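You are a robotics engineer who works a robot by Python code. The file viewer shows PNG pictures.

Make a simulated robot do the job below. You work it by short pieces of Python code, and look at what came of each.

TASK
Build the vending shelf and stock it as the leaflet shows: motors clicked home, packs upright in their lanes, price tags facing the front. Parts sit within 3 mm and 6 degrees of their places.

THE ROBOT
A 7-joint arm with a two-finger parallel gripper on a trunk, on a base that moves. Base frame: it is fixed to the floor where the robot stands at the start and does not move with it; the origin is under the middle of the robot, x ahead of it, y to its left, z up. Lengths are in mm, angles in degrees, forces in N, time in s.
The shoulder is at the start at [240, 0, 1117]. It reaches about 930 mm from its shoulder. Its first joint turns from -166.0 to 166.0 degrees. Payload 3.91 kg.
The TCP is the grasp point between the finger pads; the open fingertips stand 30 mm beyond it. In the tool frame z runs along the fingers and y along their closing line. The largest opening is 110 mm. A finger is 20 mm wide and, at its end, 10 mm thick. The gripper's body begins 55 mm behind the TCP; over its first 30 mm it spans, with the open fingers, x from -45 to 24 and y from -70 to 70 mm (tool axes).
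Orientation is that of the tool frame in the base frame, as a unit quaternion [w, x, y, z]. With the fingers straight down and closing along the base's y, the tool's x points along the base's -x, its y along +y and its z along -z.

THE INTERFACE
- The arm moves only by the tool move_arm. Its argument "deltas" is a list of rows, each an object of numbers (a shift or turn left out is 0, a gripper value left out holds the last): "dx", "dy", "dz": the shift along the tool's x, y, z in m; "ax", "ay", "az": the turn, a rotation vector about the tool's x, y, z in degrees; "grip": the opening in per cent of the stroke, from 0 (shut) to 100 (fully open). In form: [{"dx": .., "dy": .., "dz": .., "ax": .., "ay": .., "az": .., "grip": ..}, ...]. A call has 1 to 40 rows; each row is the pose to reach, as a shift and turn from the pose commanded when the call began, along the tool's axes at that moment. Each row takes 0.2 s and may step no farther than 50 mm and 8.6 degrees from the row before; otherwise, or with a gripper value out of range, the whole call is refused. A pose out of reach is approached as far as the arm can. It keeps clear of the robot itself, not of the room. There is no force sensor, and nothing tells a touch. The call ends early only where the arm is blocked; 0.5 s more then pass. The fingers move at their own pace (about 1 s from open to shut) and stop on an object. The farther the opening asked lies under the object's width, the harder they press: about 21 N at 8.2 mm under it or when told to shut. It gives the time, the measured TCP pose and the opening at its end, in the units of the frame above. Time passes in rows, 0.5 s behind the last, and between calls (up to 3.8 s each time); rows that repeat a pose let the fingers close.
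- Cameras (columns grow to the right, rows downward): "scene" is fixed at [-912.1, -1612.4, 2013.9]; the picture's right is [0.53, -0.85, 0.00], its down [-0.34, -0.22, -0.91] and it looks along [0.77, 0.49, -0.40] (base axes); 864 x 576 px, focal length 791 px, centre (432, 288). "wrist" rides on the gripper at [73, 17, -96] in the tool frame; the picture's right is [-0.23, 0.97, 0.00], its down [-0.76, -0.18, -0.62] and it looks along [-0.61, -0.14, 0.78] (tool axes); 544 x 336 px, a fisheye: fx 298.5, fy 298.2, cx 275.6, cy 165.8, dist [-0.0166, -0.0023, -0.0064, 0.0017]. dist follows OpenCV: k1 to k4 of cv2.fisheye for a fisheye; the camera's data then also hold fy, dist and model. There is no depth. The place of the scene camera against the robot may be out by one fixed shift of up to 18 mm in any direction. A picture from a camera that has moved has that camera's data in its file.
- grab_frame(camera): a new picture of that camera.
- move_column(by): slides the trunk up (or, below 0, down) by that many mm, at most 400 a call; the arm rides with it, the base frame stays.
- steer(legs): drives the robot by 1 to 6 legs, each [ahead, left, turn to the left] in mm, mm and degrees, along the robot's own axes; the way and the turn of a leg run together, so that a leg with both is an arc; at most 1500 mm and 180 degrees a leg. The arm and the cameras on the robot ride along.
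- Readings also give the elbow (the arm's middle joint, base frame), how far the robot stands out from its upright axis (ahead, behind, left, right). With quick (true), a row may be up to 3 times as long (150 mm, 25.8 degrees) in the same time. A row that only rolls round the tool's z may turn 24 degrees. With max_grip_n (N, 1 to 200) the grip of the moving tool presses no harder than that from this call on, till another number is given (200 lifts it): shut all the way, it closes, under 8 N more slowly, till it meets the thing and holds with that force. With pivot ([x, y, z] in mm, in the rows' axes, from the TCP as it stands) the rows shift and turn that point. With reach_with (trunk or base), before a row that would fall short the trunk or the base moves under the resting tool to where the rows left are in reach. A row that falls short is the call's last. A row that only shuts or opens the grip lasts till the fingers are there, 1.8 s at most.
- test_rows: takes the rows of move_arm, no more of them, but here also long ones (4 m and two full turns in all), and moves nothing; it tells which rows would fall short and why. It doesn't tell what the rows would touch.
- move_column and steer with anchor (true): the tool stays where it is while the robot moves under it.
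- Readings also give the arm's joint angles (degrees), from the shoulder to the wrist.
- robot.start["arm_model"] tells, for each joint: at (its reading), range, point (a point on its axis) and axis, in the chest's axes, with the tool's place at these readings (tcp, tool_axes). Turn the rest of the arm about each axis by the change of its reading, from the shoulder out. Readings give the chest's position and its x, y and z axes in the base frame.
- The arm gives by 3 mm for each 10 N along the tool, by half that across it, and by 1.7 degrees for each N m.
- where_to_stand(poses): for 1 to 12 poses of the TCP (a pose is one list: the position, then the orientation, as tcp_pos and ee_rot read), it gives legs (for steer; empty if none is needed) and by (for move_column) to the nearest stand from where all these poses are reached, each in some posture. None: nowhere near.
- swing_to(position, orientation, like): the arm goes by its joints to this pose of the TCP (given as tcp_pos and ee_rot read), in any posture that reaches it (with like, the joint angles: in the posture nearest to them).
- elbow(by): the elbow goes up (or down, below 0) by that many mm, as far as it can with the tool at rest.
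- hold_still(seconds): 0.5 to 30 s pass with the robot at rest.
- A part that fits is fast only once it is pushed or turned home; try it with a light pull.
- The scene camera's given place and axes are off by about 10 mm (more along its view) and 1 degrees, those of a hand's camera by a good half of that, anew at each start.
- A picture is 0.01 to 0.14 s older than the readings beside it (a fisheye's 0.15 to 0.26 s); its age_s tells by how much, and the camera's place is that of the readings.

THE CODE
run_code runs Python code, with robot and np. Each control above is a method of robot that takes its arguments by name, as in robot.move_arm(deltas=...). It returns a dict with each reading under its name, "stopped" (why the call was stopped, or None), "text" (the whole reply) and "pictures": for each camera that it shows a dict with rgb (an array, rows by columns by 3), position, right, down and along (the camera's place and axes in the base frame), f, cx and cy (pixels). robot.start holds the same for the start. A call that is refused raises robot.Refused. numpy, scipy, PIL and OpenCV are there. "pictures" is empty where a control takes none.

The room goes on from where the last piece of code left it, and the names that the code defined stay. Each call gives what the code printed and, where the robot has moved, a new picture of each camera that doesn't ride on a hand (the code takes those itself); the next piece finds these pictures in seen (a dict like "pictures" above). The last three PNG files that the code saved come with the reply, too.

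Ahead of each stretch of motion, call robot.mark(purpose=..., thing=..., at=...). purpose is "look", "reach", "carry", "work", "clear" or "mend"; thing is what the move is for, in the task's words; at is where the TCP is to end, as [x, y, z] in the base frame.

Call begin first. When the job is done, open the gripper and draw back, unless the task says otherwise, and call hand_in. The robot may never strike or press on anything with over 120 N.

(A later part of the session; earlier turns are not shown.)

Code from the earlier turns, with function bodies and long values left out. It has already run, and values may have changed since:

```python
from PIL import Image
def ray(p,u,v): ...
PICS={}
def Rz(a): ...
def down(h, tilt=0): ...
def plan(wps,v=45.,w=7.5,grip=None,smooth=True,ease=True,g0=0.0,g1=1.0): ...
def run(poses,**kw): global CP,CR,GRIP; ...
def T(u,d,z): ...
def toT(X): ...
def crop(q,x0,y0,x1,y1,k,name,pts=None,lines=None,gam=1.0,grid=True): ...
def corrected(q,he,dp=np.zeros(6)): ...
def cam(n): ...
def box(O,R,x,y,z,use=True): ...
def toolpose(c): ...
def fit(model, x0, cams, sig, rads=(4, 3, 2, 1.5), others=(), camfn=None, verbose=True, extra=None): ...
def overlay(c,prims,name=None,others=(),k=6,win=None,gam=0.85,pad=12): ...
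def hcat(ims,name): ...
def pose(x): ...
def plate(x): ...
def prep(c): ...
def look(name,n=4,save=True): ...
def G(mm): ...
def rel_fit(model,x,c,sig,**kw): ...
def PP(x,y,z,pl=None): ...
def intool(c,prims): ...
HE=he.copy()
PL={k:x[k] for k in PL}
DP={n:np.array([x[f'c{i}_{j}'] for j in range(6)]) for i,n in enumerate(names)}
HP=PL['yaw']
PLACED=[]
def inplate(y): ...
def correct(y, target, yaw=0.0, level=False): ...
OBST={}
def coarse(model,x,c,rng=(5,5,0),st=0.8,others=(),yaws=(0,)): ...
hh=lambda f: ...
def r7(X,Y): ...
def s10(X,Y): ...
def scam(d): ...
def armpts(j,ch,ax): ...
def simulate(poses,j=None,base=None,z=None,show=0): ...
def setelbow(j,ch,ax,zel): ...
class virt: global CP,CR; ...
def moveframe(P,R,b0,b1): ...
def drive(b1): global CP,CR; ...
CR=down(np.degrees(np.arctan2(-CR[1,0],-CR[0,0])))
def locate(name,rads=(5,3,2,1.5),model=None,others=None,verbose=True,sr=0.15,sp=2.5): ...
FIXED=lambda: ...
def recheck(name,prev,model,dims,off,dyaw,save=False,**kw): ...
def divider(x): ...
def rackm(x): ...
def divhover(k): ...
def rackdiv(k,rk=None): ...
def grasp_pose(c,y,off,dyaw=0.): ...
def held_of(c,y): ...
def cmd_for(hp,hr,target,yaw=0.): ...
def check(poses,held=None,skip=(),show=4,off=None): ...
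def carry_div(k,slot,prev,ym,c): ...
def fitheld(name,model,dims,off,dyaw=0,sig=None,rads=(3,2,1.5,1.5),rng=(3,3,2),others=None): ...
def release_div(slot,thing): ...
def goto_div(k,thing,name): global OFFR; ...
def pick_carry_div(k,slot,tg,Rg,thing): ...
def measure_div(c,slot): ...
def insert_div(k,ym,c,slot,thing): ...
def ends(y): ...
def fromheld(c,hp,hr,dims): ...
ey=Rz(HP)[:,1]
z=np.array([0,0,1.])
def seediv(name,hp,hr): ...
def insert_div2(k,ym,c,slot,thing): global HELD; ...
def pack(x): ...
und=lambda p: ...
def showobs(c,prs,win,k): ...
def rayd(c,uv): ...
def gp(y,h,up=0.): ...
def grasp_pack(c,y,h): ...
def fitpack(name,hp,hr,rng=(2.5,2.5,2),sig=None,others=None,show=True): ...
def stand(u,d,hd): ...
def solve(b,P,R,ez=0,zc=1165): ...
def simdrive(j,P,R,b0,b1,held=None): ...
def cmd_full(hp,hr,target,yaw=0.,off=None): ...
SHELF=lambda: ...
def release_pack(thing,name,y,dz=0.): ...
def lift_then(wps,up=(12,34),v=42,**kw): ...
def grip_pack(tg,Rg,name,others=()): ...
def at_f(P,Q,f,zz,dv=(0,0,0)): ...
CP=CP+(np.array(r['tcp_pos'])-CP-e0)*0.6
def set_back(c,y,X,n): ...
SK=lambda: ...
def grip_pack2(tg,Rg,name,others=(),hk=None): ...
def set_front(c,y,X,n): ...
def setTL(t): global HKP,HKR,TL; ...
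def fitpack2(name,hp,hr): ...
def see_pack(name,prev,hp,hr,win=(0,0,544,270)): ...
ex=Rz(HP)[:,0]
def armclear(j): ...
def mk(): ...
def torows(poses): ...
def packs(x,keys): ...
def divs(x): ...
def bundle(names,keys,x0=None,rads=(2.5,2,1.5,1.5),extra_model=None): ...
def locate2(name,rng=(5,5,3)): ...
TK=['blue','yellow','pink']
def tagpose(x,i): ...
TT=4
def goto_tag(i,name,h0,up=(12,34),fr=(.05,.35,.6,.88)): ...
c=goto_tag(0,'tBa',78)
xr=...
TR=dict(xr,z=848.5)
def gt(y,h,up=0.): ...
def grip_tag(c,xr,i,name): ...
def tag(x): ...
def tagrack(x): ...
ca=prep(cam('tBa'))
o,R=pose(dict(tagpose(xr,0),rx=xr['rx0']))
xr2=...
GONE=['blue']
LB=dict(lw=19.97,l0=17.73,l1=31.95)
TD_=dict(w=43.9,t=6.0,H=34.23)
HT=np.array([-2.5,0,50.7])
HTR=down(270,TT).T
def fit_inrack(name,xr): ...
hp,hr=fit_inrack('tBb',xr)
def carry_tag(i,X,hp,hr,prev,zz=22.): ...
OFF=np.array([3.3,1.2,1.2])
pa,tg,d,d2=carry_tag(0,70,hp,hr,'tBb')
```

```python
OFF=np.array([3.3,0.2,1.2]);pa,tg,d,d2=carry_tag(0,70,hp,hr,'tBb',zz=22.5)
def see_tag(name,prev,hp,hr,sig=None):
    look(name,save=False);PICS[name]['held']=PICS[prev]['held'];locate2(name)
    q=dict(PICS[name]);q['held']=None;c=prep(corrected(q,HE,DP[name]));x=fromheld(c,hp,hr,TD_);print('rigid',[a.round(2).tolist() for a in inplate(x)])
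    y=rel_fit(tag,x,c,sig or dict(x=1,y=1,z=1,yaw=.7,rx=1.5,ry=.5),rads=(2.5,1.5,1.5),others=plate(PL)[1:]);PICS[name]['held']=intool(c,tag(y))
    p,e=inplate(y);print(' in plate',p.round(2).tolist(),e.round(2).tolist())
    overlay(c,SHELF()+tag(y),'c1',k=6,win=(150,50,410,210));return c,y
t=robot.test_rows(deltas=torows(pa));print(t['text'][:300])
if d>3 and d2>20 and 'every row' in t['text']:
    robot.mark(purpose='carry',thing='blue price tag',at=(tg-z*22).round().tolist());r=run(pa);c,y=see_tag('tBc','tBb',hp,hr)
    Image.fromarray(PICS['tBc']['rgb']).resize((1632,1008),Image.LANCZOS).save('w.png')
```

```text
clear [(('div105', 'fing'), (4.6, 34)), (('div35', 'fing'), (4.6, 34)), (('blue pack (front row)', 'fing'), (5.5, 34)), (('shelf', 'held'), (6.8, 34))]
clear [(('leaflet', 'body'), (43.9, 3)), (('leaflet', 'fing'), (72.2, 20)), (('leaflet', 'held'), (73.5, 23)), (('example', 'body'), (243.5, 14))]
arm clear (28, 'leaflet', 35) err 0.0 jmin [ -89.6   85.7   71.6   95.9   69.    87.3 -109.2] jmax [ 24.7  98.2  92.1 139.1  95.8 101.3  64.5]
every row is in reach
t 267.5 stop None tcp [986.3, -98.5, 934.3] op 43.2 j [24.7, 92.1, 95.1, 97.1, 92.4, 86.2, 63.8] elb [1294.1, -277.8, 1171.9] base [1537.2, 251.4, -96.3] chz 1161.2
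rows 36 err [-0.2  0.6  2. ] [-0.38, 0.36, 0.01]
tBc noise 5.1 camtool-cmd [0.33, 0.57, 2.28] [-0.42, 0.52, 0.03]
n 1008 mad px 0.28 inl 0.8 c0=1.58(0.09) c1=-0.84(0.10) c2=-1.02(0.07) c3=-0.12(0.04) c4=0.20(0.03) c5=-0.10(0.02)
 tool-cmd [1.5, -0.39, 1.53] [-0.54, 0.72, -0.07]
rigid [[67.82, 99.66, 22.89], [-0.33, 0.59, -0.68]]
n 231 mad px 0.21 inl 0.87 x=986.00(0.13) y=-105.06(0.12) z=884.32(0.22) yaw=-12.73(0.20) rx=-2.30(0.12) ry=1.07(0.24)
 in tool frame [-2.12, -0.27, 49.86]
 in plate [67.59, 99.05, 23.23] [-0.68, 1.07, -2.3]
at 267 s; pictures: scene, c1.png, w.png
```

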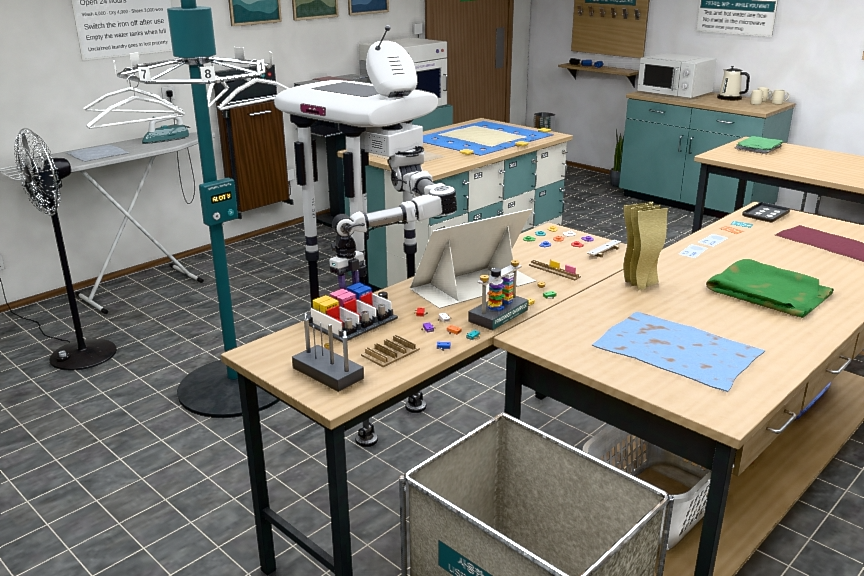

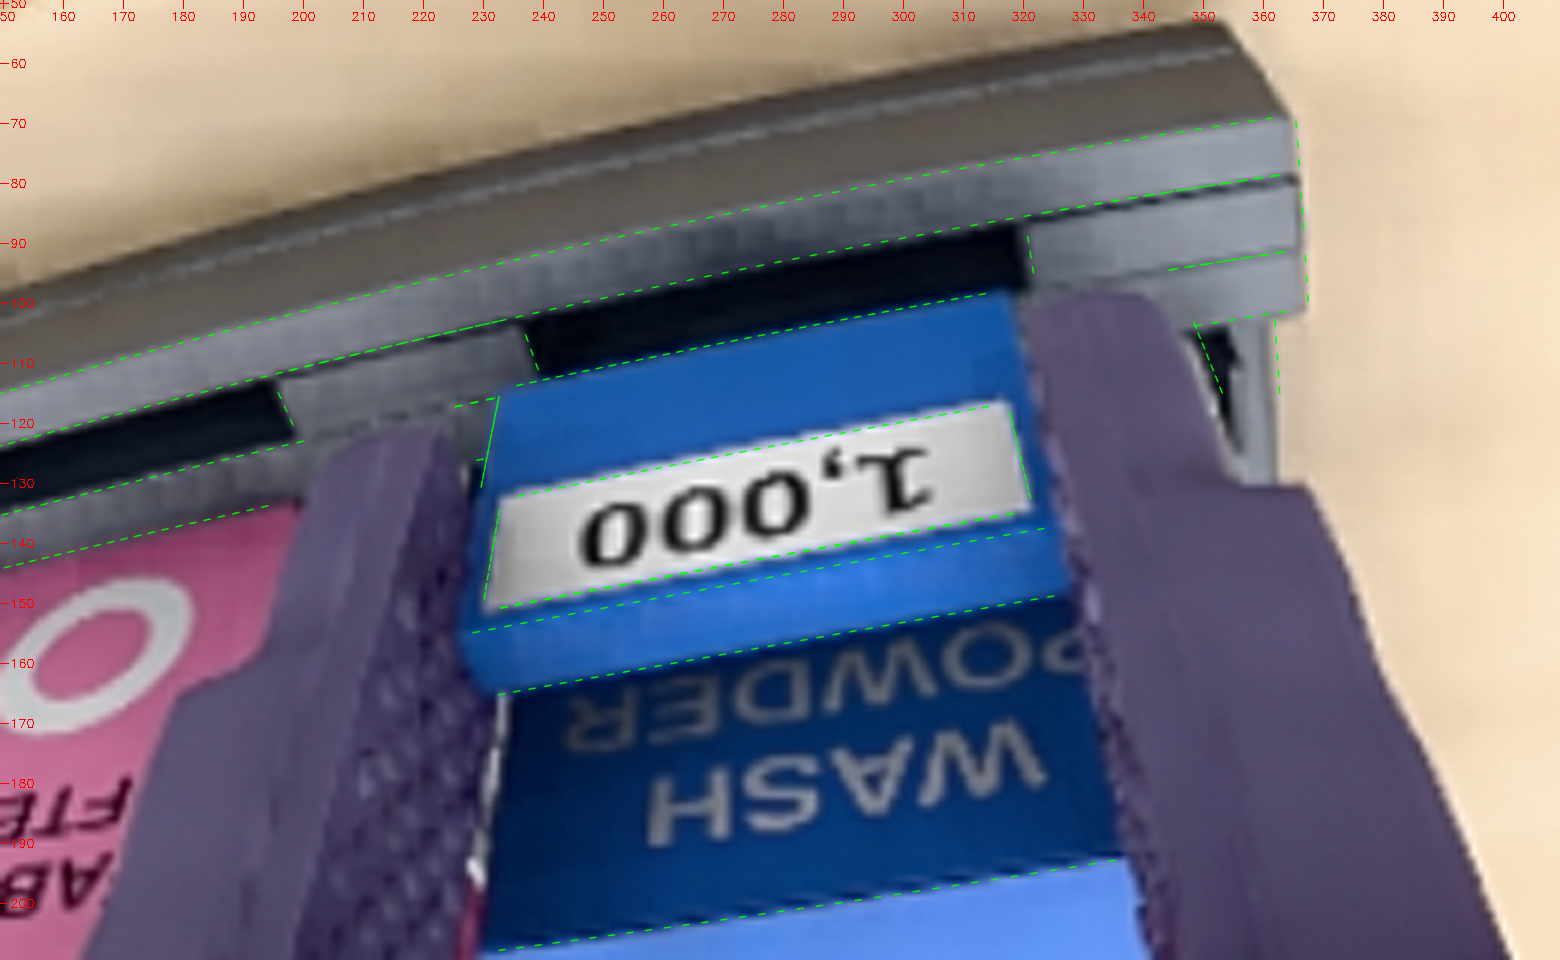

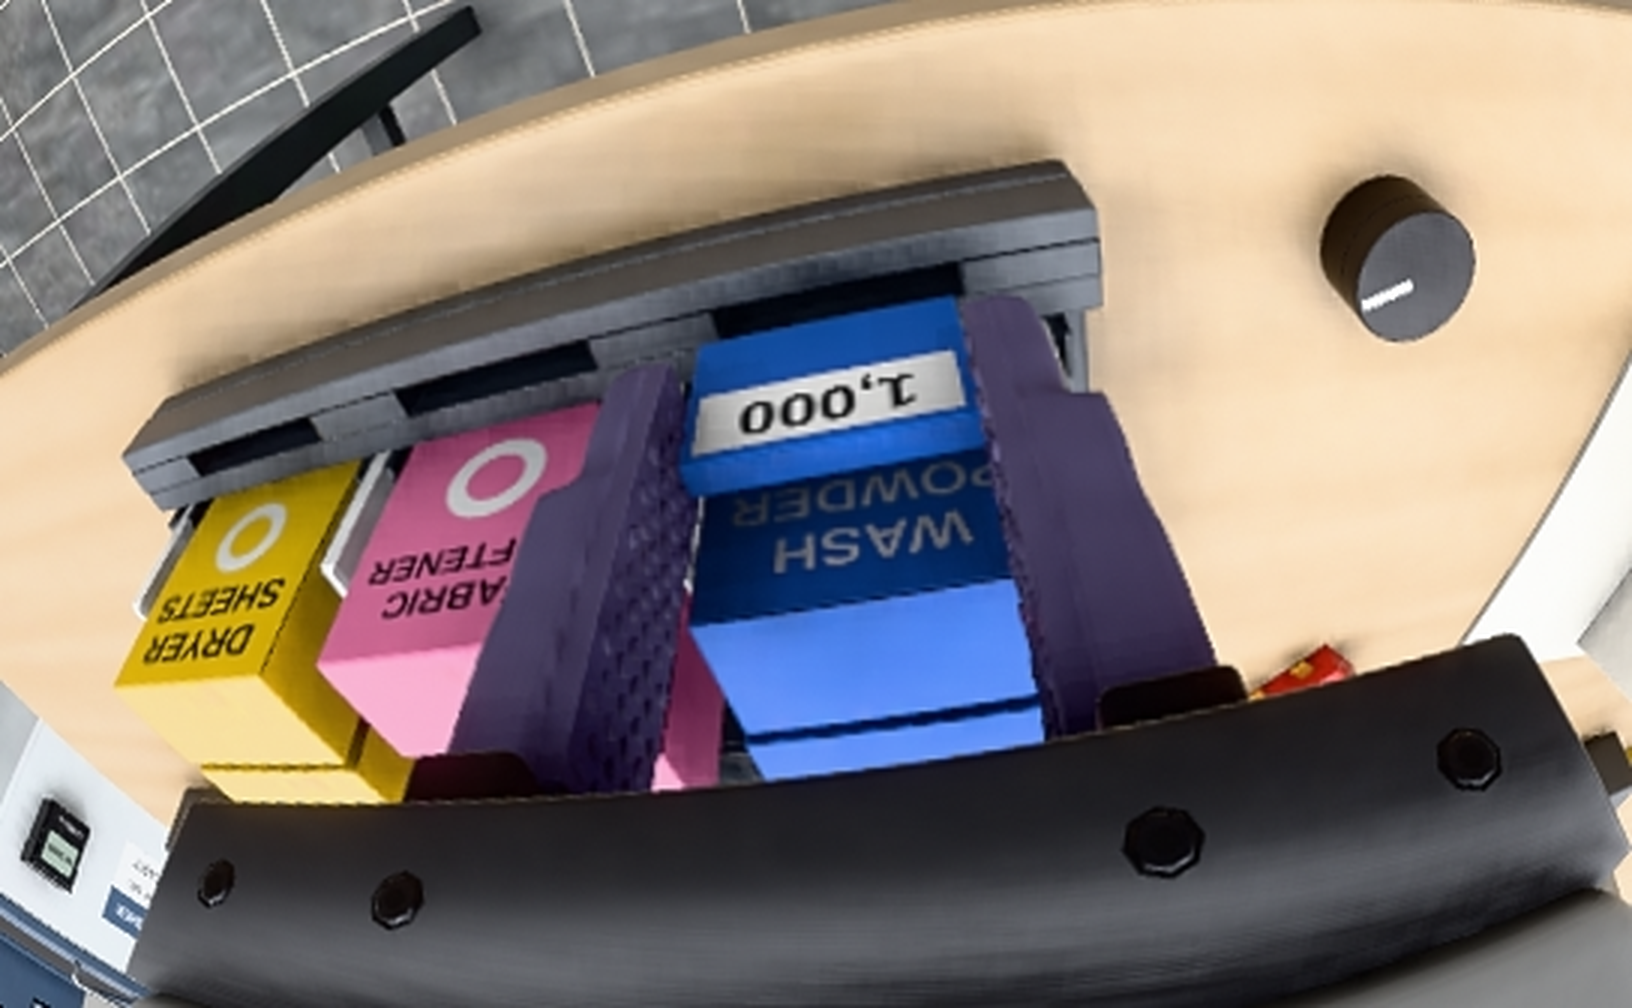

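```python
def blend(c,y,hp,hr):
    x=fromheld(c,hp,hr,TD_);m={k:(x[k]+y[k])/2 for k in x};m['rx']=x['rx']*.7+y['rx']*.3;return m
ym=blend(c,y,hp,hr);hp,hr=held_of(c,ym);print(inplate(ym))
P1,R1=correct(ym,(69.9,100.7,18.2),level=True)
r=run([(CP+(P1-CP)*[1,1,.5],R1,None),(P1,R1,None)]);c,y=see_tag('tBd','tBc',hp,hr)
```

```text
(array([67.7, 99.4, 23.1]), array([-0.5,  0.8, -1.2]))
t 268.2 stop None tcp [986.6, -98.5, 929.3] op 43.2 j [24.7, 91.3, 95.2, 96.2, 91.4, 86.2, 64.2] elb [1296.1, -275.6, 1167.2] base [1537.2, 251.4, -96.3] chz 1161.2
rows 2 err [-1.3  0.5  1.7] [-0.14, 0.49, 0.12]
tBd noise 4.1 camtool-cmd [0.31, 0.56, 1.69] [-0.14, 0.49, -0.02]
n 927 mad px 0.28 inl 0.85 c0=0.97(0.09) c1=-0.72(0.11) c2=0.08(0.07) c3=-0.08(0.04) c4=0.27(0.03) c5=-0.00(0.02)
 tool-cmd [0.89, -0.27, 2.02] [-0.22, 0.76, -0.02]
rigid [[69.22, 100.98, 18.64], [0.05, 0.11, 0.31]]
n 226 mad px 0.2 inl 0.85 x=987.79(0.13) y=-103.81(0.12) z=879.84(0.23) yaw=-12.19(0.20) rx=-0.75(0.12) ry=0.39(0.25)
 in tool frame [-2.14, -0.29, 49.9]
 in plate [69.08, 100.65, 18.75] [-0.14, 0.39, -0.75]
at 268 s; pictures: scene, c1.png
```

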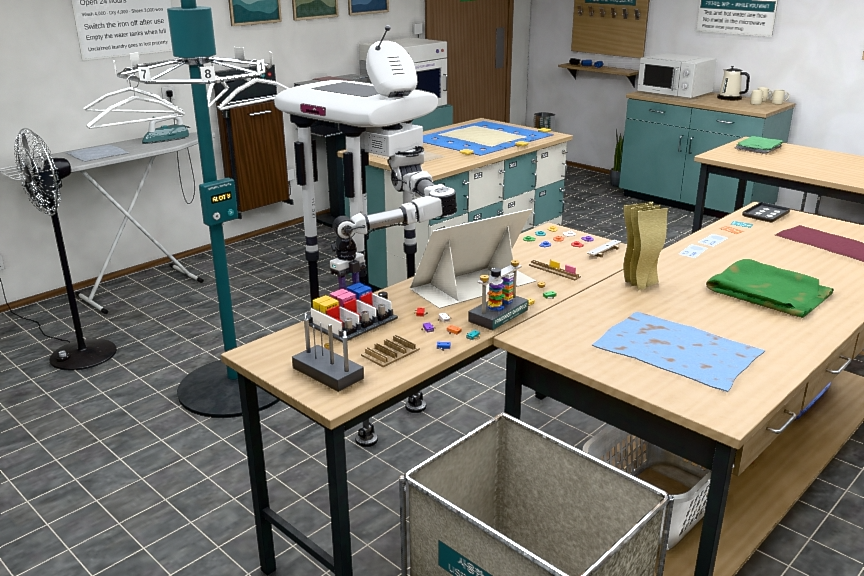

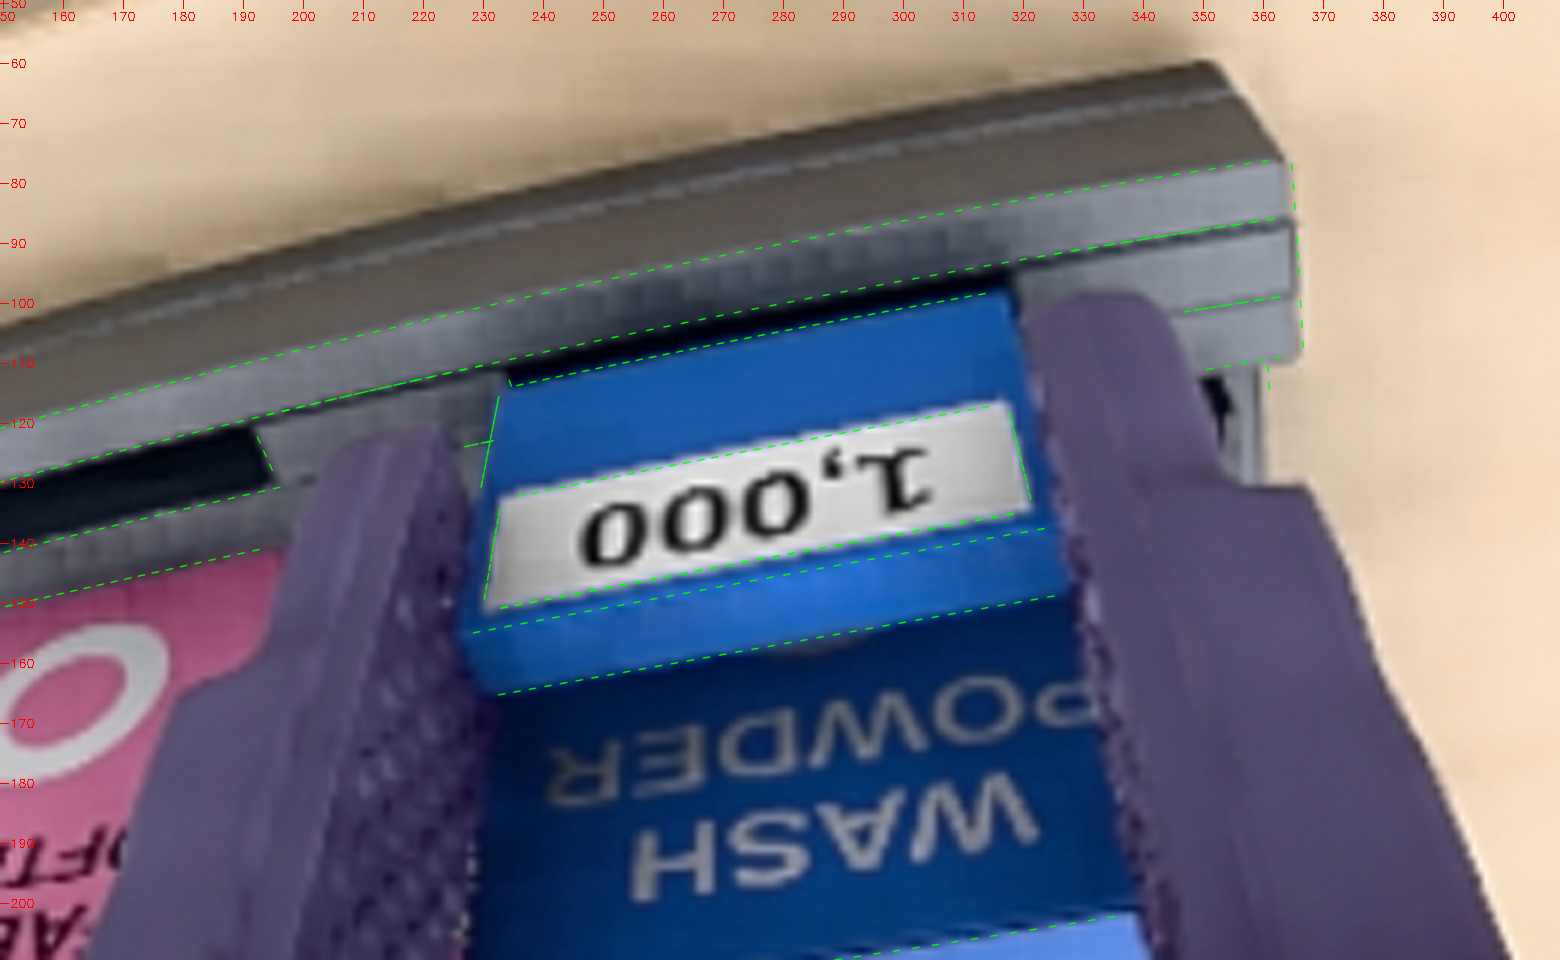

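```python
def seat_tag(c,y,hp,hr,n,dx=0.,dy=0.):
    ym=blend(c,y,hp,hr);z0=inplate(ym)[0][2];P=CP+ex*dx+ey*dy;R=CR.copy()
    r=run([(P-z*(z0-16.5),R,None),(P-z*(z0-14),R,None),(P-z*(z0-11),R,None)]);c,y=see_tag(n+'e',n+'d',hp,hr);p,e=inplate(y)
    if p[2]>13.8 or abs(e[2])>3: return c,y,False
    P=CP.copy();r=run([(P-z*p[2]*.45,R,None),(P-z*p[2]*.9,R,None),(P-z*(p[2]+2),R,None)]);c,y=see_tag(n+'f',n+'e',hp,hr);p,e=inplate(y)
    return c,y,p[2]<1.2
c,y,ok=seat_tag(c,y,hp,hr,'tB',0.2,0.);print(ok)
```

```text
t 269.0 stop None tcp [986.9, -97.3, 927.8] op 43.2 j [24.7, 91.1, 95.4, 96.2, 91.7, 85.9, 64.2] elb [1292.8, -276.6, 1164.8] base [1537.2, 251.4, -96.3] chz 1161.2
rows 3 err [-1.2  1.8  7.9] [-0.04, 0.73, 0.11]
tBe noise 6.6 camtool-cmd [-0.62, 0.61, 6.94] [-0.03, 0.63, -0.09]
n 817 mad px 0.32 inl 0.85 c0=2.41(0.10) c1=-0.11(0.13) c2=-0.94(0.08) c3=-0.18(0.05) c4=0.34(0.03) c5=0.03(0.02)
 tool-cmd [1.36, 0.23, 6.39] [-0.21, 0.97, -0.06]
rigid [[69.58, 101.53, 15.33], [0.01, 0.32, 0.27]]
n 224 mad px 0.19 inl 0.83 x=988.22(0.13) y=-103.51(0.12) z=876.57(0.23) yaw=-12.26(0.20) rx=-1.12(0.12) ry=0.60(0.25)
 in tool frame [-2.3, -0.3, 49.87]
 in plate [69.44, 101.04, 15.48] [-0.21, 0.6, -1.12]
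False
at 269 s; pictures: scene, c1.png
```

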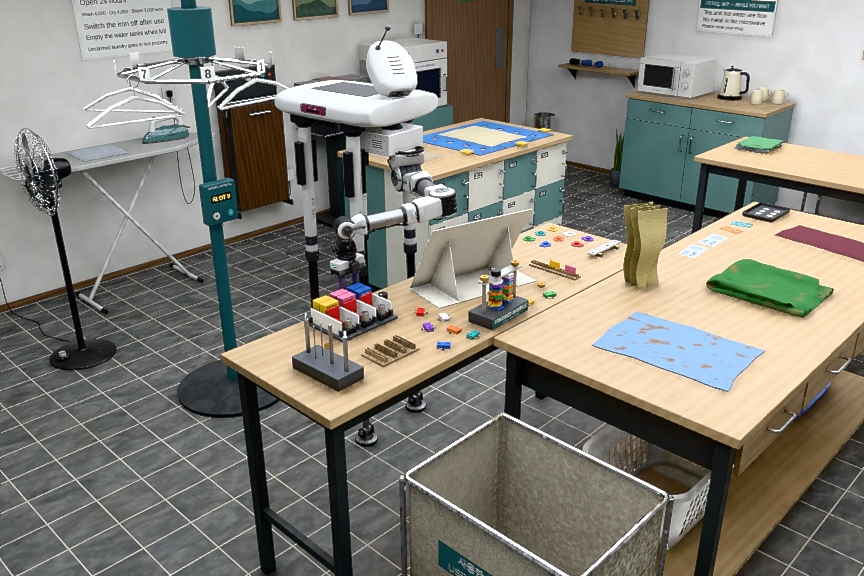

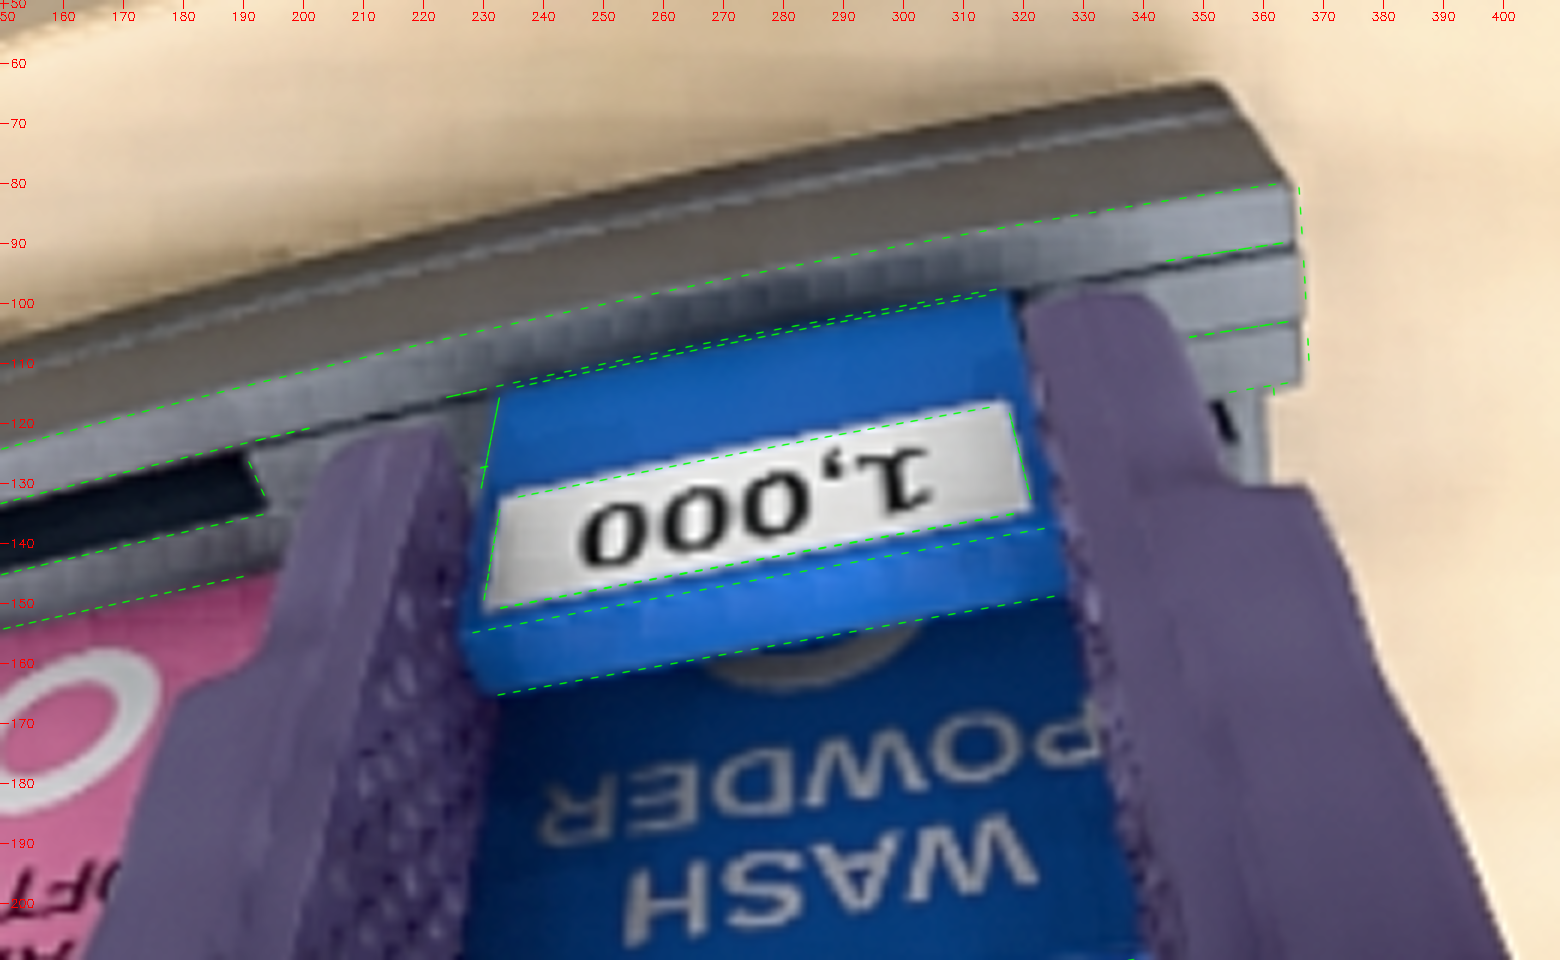

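```python
look('tBe2',n=12,save=False)
a=crop(PICS['tBe2'],218,100,258,130,18,None,gam=.7);b=crop(PICS['tBe2'],298,84,338,114,18,None,gam=.7);hcat([a,b],'c1')
a=crop(PICS['tBd'],218,100,258,130,18,None,gam=.7);b=crop(PICS['tBd'],298,84,338,114,18,None,gam=.7);hcat([a,b],'c2')
crop(PICS['tBe2'],115,110,215,160,14,'c3',gam=.7)
```

```text
tBe2 noise 5.5 camtool-cmd [-0.62, 0.61, 6.94] [-0.03, 0.63, -0.09]
at 269 s; pictures: c1.png, c2.png, c3.png
```

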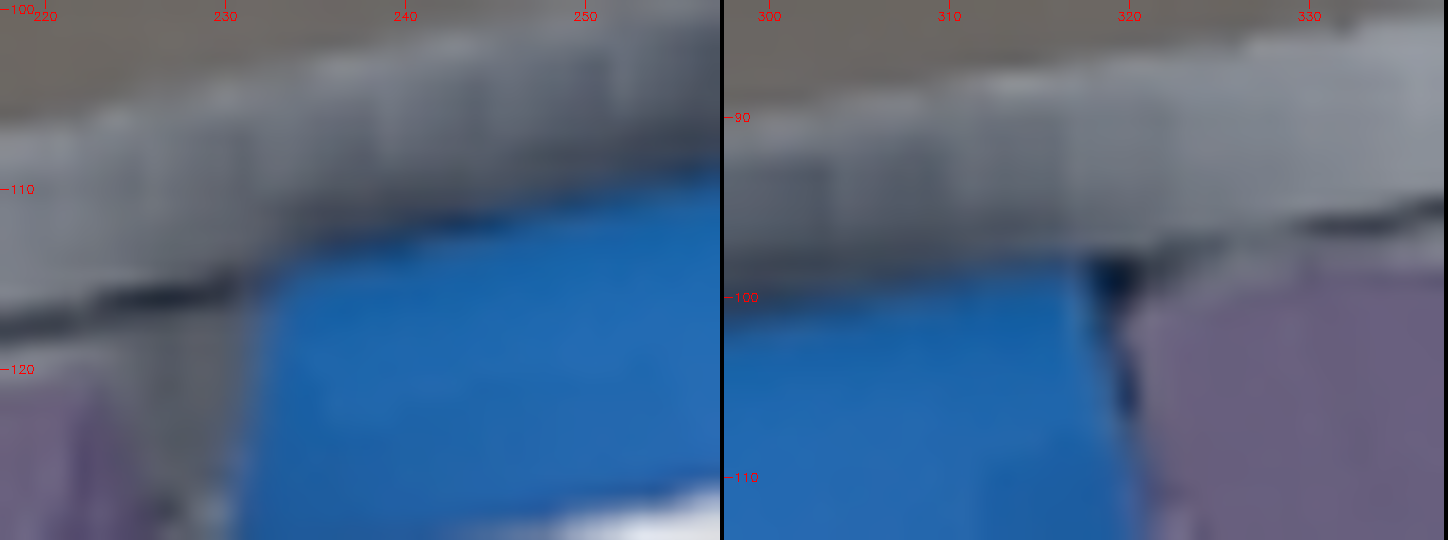

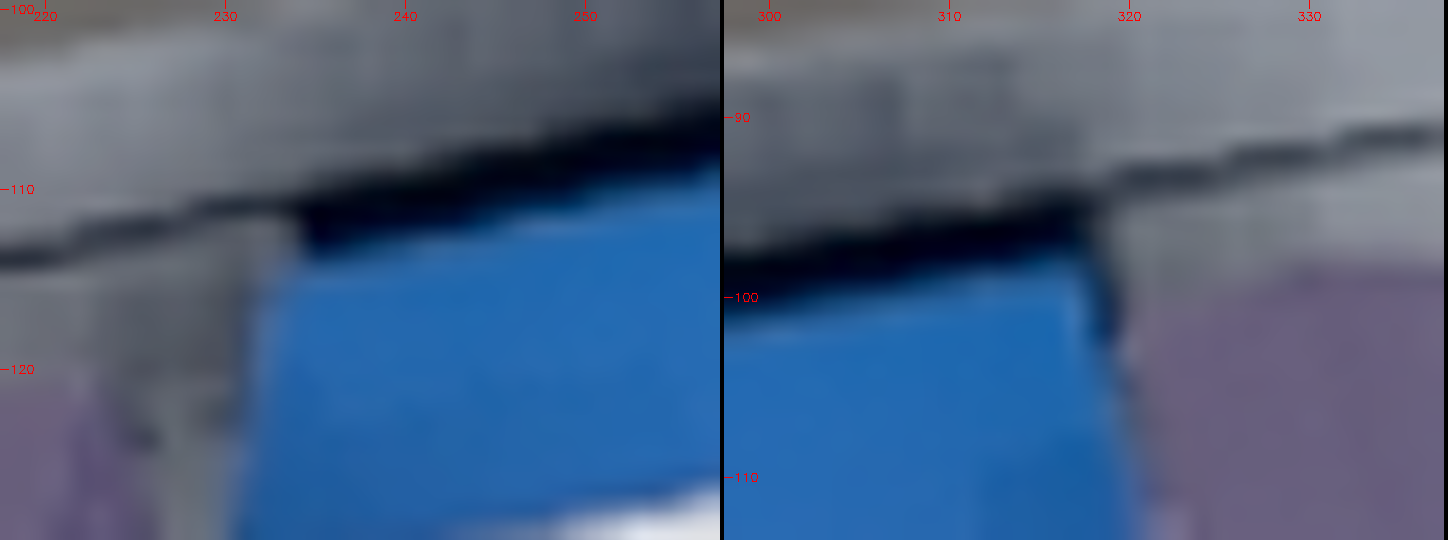

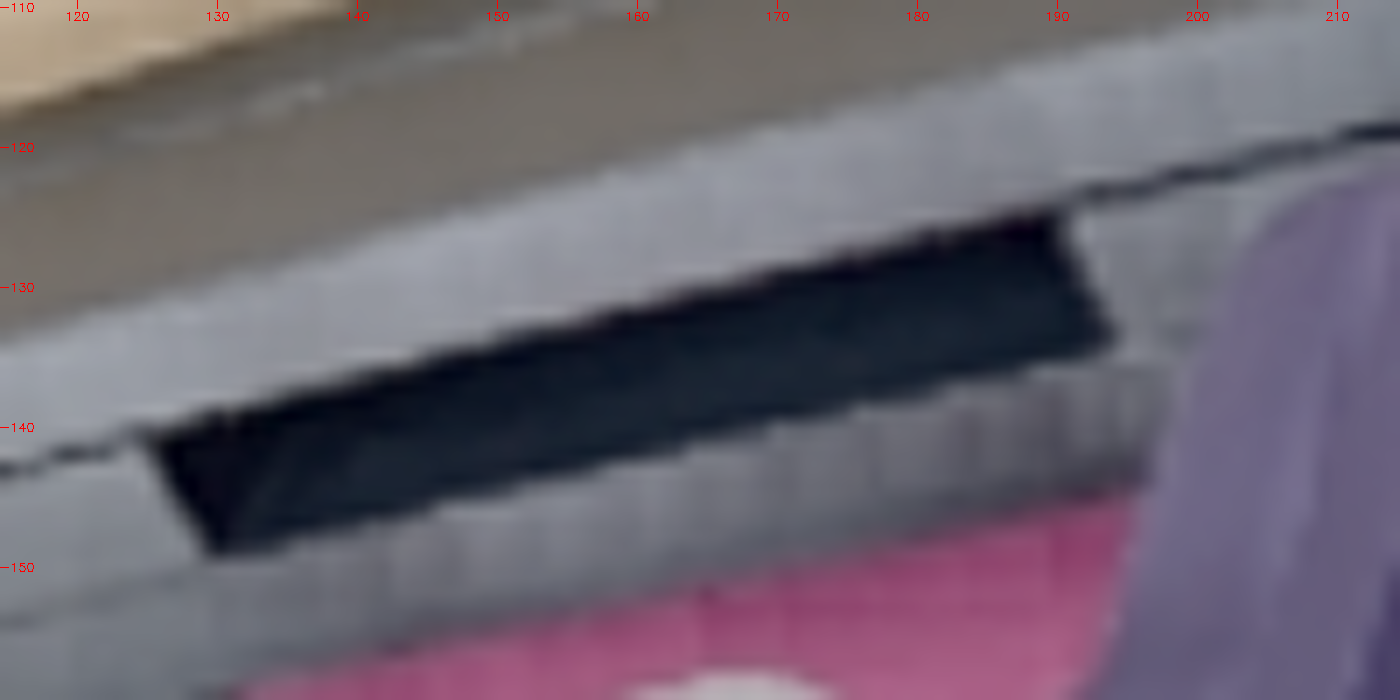

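```python
P=CP.copy();R=CR.copy()
r=run([(P+z*3.0+ex*.5-ey*.5,R,None),(P+z*3.0+ex*1.2-ey*1.2,R,None),(P+z*1.5+ex*1.2-ey*1.2,R,None),(P-z*.5+ex*1.0-ey*1.0,R,None)])
c,y=see_tag('tBg','tBe',hp,hr)
```

```text
t 270.1 stop None tcp [987.3, -99.8, 921.0] op 43.2 j [24.3, 90.8, 95.8, 96.6, 92.3, 85.4, 64.2] elb [1296.8, -277.9, 1164.8] base [1537.1, 251.4, -96.3] chz 1161.8
rows 4 err [-1.6  0.5  1.6] [-0.04, 0.72, -0.05]
tBg noise 5.4 camtool-cmd [-0.1, 0.11, 1.98] [-0.11, 0.91, -0.16]
n 831 mad px 0.32 inl 0.89 c0=1.19(0.10) c1=-0.28(0.12) c2=0.09(0.08) c3=-0.19(0.05) c4=0.11(0.03) c5=0.07(0.02)
 tool-cmd [1.01, -0.47, 2.37] [-0.3, 1.02, -0.09]
rigid [[70.36, 99.69, 10.8], [-0.02, 0.35, 0.18]]
n 199 mad px 0.13 inl 0.96 x=988.95(0.13) y=-104.62(0.13) z=871.65(0.23) yaw=-11.94(0.21) rx=0.93(0.22) ry=0.23(0.25)
 in tool frame [-1.38, -0.13, 50.22]
 in plate [70.38, 100.1, 10.56] [0.11, 0.23, 0.93]
at 270 s; pictures: scene, c1.png
```

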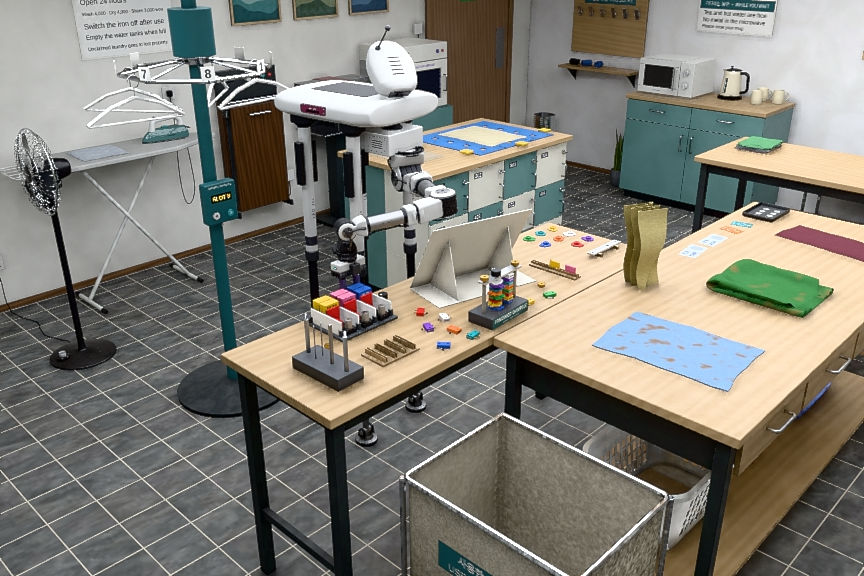

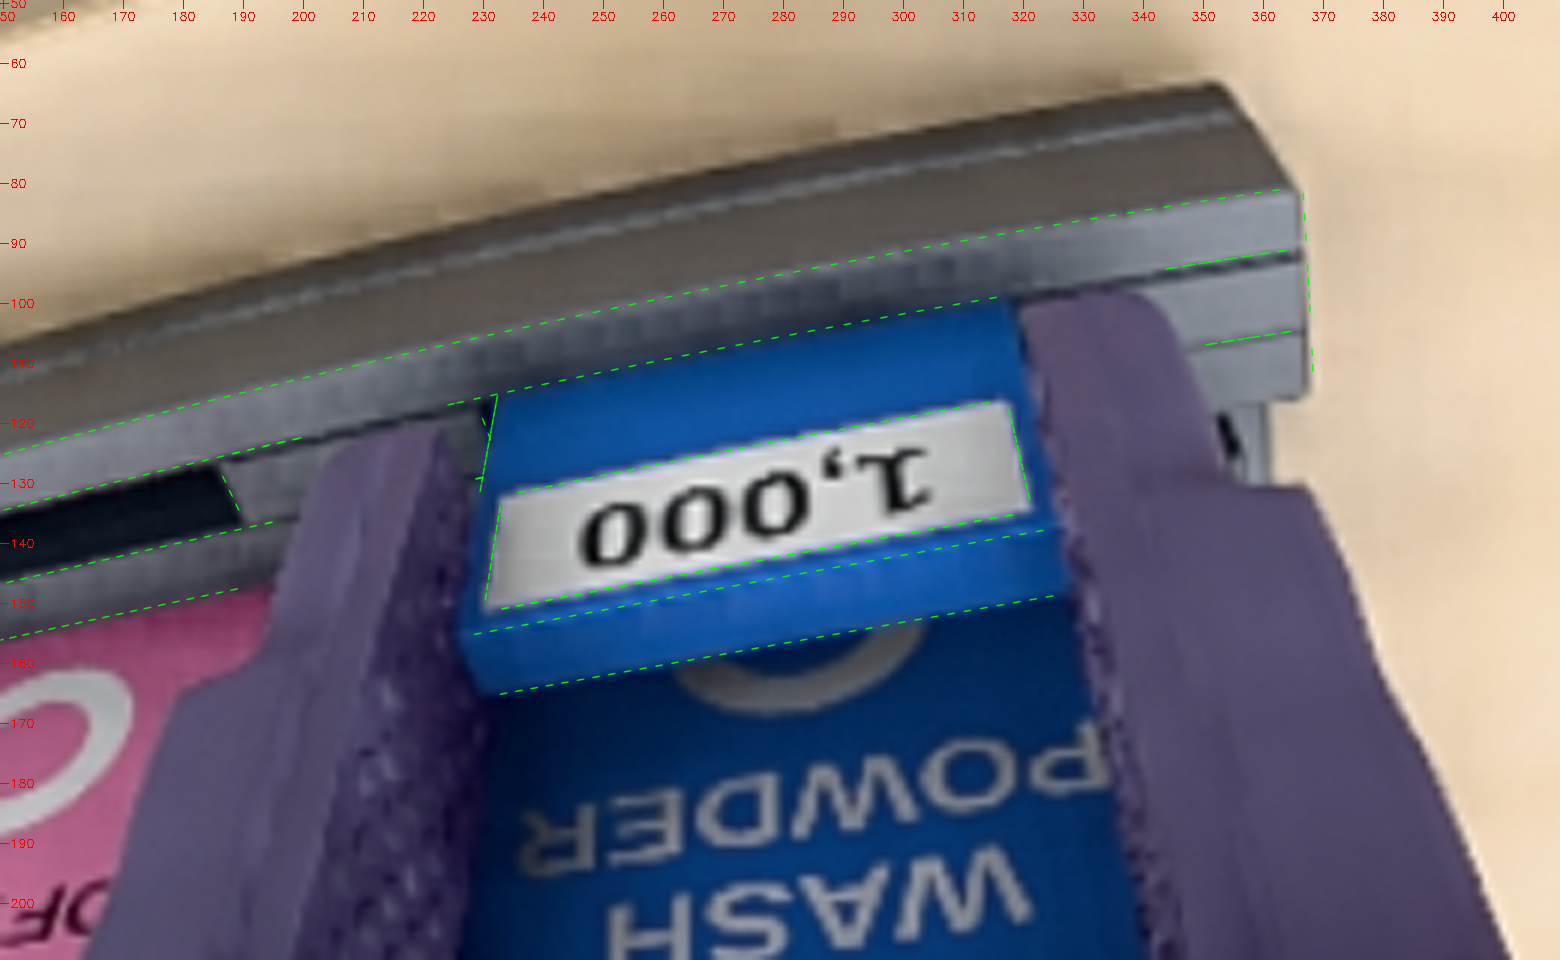

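```python
robot.mark(purpose='work',thing='blue price tag',at=(CP-z*11).round().tolist())
P=CP+ey*.3-ex*.2;r=run([(P-z*4.5,R,None),(P-z*9.5,R,None),(P-z*12.8,R,None)]);c,y=see_tag('tBf','tBg',hp,hr)
```

```text
t 270.9 stop None tcp [987.9, -99.6, 911.8] op 43.2 j [24.5, 90.1, 96.7, 96.4, 93.1, 84.6, 64.1] elb [1296.0, -276.6, 1159.4] base [1537.2, 251.4, -96.3] chz 1162.0
rows 3 err [-0.9  0.3  5.2] [-0.02, 0.88, 0.02]
tBf noise 3.7 camtool-cmd [0.42, 0.05, 3.94] [-0.09, 0.87, -0.05]
n 771 mad px 0.29 inl 0.87 c0=0.91(0.13) c1=-0.17(0.13) c2=1.13(0.08) c3=-0.19(0.05) c4=0.21(0.03) c5=0.00(0.02)
 tool-cmd [1.04, -0.39, 5.41] [-0.28, 1.08, -0.05]
rigid [[70.12, 100.08, 1.05], [0.02, 0.41, 0.18]]
n 190 mad px 0.13 inl 0.98 x=988.71(0.17) y=-104.32(0.14) z=861.83(0.24) yaw=-11.98(0.27) rx=0.77(0.22) ry=0.37(0.35)
 in tool frame [-1.53, -0.19, 50.29]
 in plate [70.08, 100.34, 0.74] [0.07, 0.37, 0.77]
at 271 s; pictures: scene, c1.png
```

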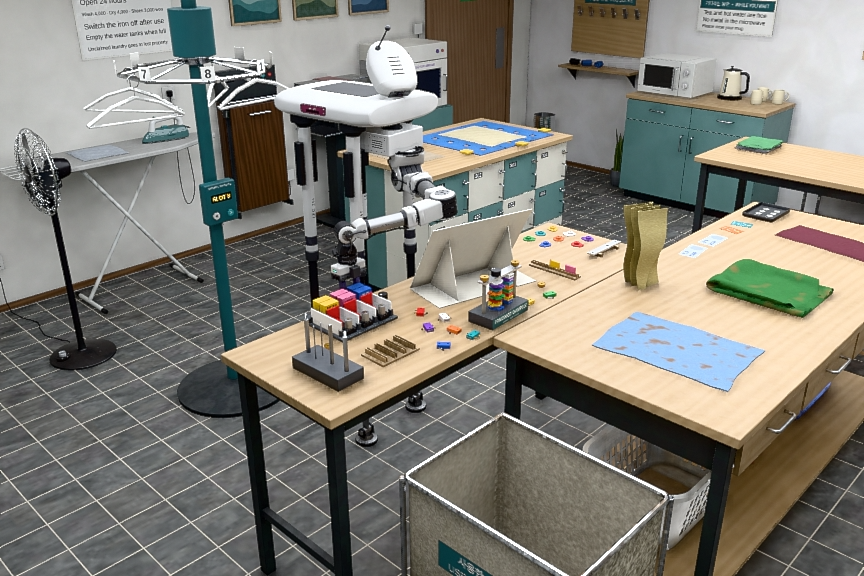

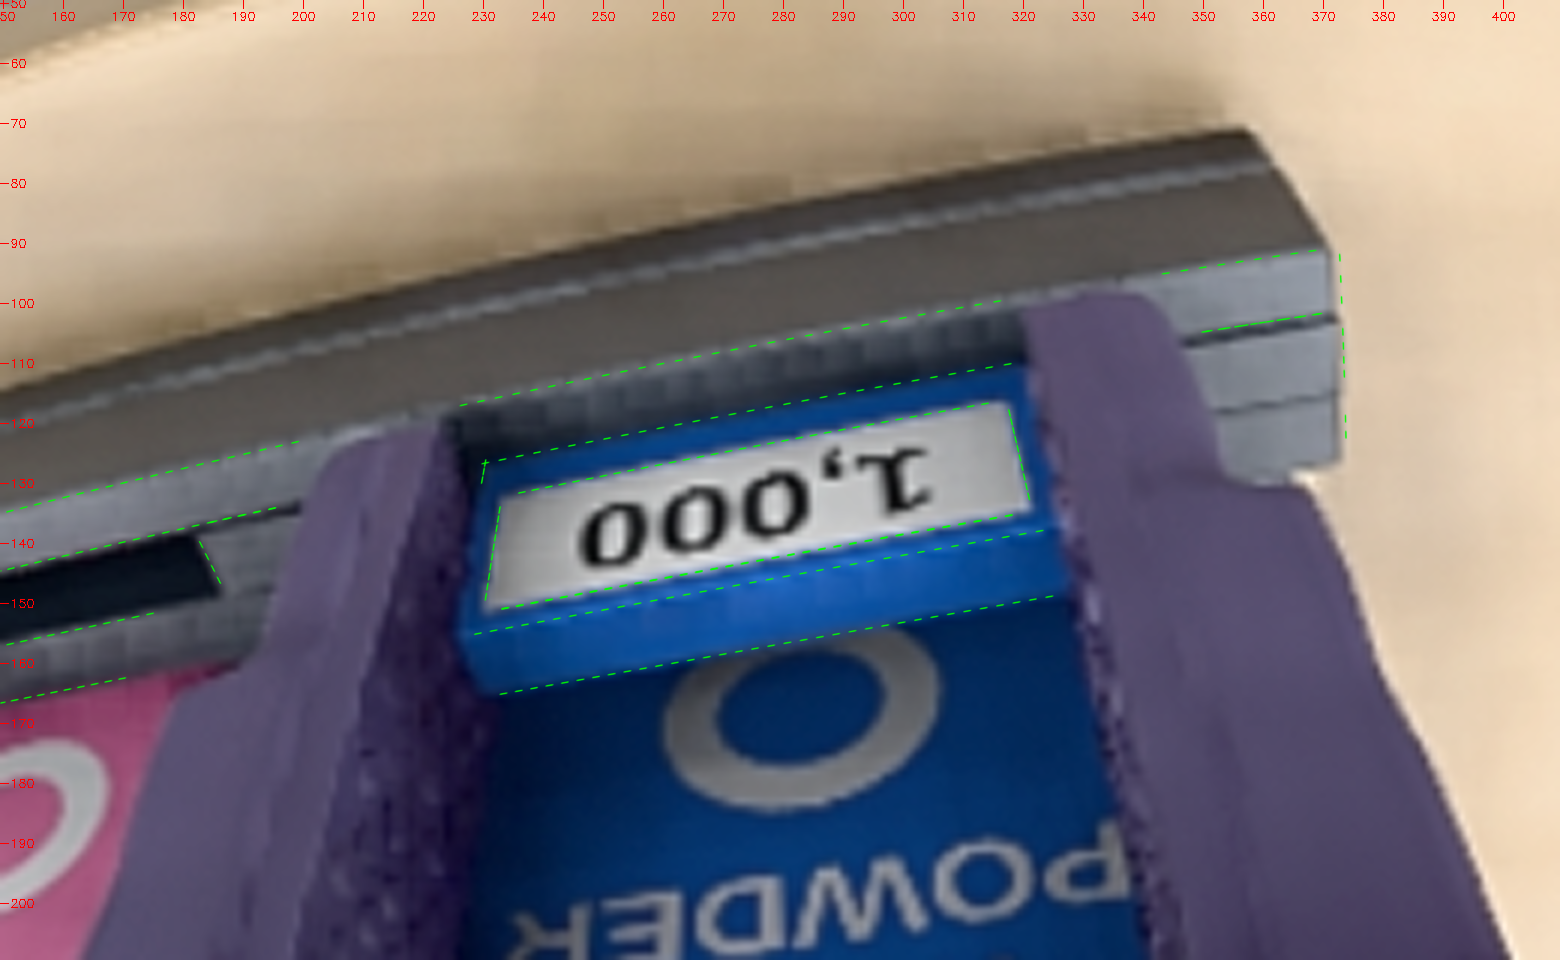

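```python
def release_tag(k,X,name,y):
    robot.mark(purpose='clear',thing=k+' price tag',at=CP.round().tolist())
    r=run([(CP+z*2,CR.copy(),G(53))]);look(name,save=False);PICS[name]['held']=intool(prep(cam(name)),tag(dict(y,w=48,t=9)));c=locate2(name);PICS[name]['held']=None;c['held']=None
    y=fit(tag,coarse(tag,y,c,(1.2,1.2,1.2),.3,others=plate(PL)[1:]),[c],dict(x=1,y=1,z=1,yaw=1,rx=2,ry=.5),rads=(2,1.5),others=plate(PL)[1:]);p,e=inplate(y);print(k,p.round(1),e.round(1))
    PLACED.append(tag(y));OBST[k+' tag ']=PLACED[-1];return p,e
def lift_then(wps,up=(12,34),v=42,fw=0.,**kw):
    P=CP.copy();pre=[(P+z*u+ey*fw*u/up[-1],CR.copy(),None) for u in up]
    with virt(pre[-1][0],CR): rest=plan(wps,v=v,**kw)
    return pre+rest
def goto_tag(i,name,h0=-102,fr=(.07,.28,.52,.83)):
    y=tagpose(TR,i);h=TR['yaw']+270;hov,Rh=gt(y,h,26);hov=hov-np.array([-1,1,-2.5]);P=CP.copy();u0=toT(P)[0];f=lambda a:h0+(h-h0)*a
    mid=T(1255,200,1030)
    wp=[(T(u0+35,toT(P)[1]-6,1020),down(f(fr[0]),TT)),(T(700,35,1055),down(f(fr[1]),TT)),(T(950,102,1068),down(f(fr[2]),TT)),(mid,down(f(fr[3]),TT)),(at_f(hov,mid,.1,hov[2]+35),down(f(.99),TT)),(hov,Rh)]
    pa=lift_then(wp,up=(16,50),fw=8,v=46,w=8.45,grip=G(56),g0=0.1,g1=0.4)
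    d=check(pa,show=3);d2=check(pa[3:],skip=SK()+['T'+k for k in TK]+['tagrack']);simulate(pa)
    t=robot.test_rows(deltas=torows(pa));print(len(pa),t['text'][:300])
    if d<2 or d2<20 or 'every row' not in t['text']: return None,None
    robot.mark(purpose='reach',thing=TK[i]+' price tag',at=(hov-z*26).round().tolist());r=run(pa);c=look(name,save=False)
    xr=coarse(tagrack,TR,c,(6,6,3),0.7,yaws=(-.5,0,.5));xr=fit(tagrack,xr,[c],dict(x=2,y=2,z=2,yaw=1,**{f'dx{i}':.3,f'dy{i}':.3,f'rx{i}':1}),rads=(2.5,2,1.5))
    overlay(c,tagrack(xr),'c1',k=4);return c,xr
p,e=release_tag('blue',70,'tBh',y)
TR=dict(xr2,z=848.5);OFF=np.array([1.0,-0.4,2.5])
if p[2]<1.8 and abs(e[2])<4: c,xr=goto_tag(1,'tYa')
```

```text
t 271.9 stop None tcp [987.9, -99.4, 909.9] op 53.2 j [24.9, 90.1, 96.9, 96.0, 92.9, 85.0, 64.2] elb [1292.3, -276.1, 1157.2] base [1537.2, 251.4, -96.3] chz 1161.8
rows 1 err [-0.9  0.5  1.3] [-0.17, 0.16, -0.12]
tBh noise 7.2 camtool-cmd [-0.84, 0.57, 2.0] [-0.42, 0.22, -0.14]
n 719 mad px 0.27 inl 0.85 c0=2.53(0.10) c1=-0.75(0.14) c2=-1.32(0.17) c3=-0.14(0.06) c4=0.10(0.05) c5=0.02(0.03)
 tool-cmd [1.57, -0.39, 0.89] [-0.56, 0.31, -0.13]
n 222 mad px 0.11 inl 0.94 x=989.02(0.12) y=-104.28(0.11) z=861.21(0.14) yaw=-12.17(0.21) rx=-0.78(0.20) ry=0.29(0.25)
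blue [ 70.4 100.4   0.1] [-0.1  0.3 -0.8]
clear [(('div35', 'fing'), (4.1, 0)), (('blue tag ', 'fing'), (4.2, 0)), (('shelf', 'fing'), (4.6, 0))]
clear [(('leaflet', 'body'), (45.7, 21)), (('leaflet', 'fing'), (69.7, 11)), (('vase', 'body'), (174.9, 32)), (('vase', 'fing'), (211.8, 32))]
arm clear (35, 'leaflet', 0) err 0.0 jmin [ -87.3   91.1   72.9   80.    66.4   83.3 -103.6] jmax [ 24.9 104.5  96.3 139.1  91.4  96.8  64.1]
36 every row is in reach
t 279.7 stop None tcp [1638.7, -561.7, 934.2] op 55.0 j [-60.0, 91.9, 96.1, 80.0, 82.9, 83.2, -103.6] elb [1779.8, -230.3, 1173.9] base [1537.2, 251.4, -96.3] chz 1164.0
rows 36 err [-0.8  1.1  0.1] [-0.03, 0.38, 0.08]
tYa noise 3.8 camtool-cmd [0.9, -1.49, 0.77] [-0.02, 0.34, -0.0]
n 714 mad px 0.08 inl 1.0 x=1635.03(0.05) y=-558.39(0.04) z=850.38(0.10) yaw=-101.92(0.02) dx1=0.12(0.06) dy1=-0.34(0.11) rx1=-0.44(0.20)
at 280 s; pictures: scene, c1.png
```

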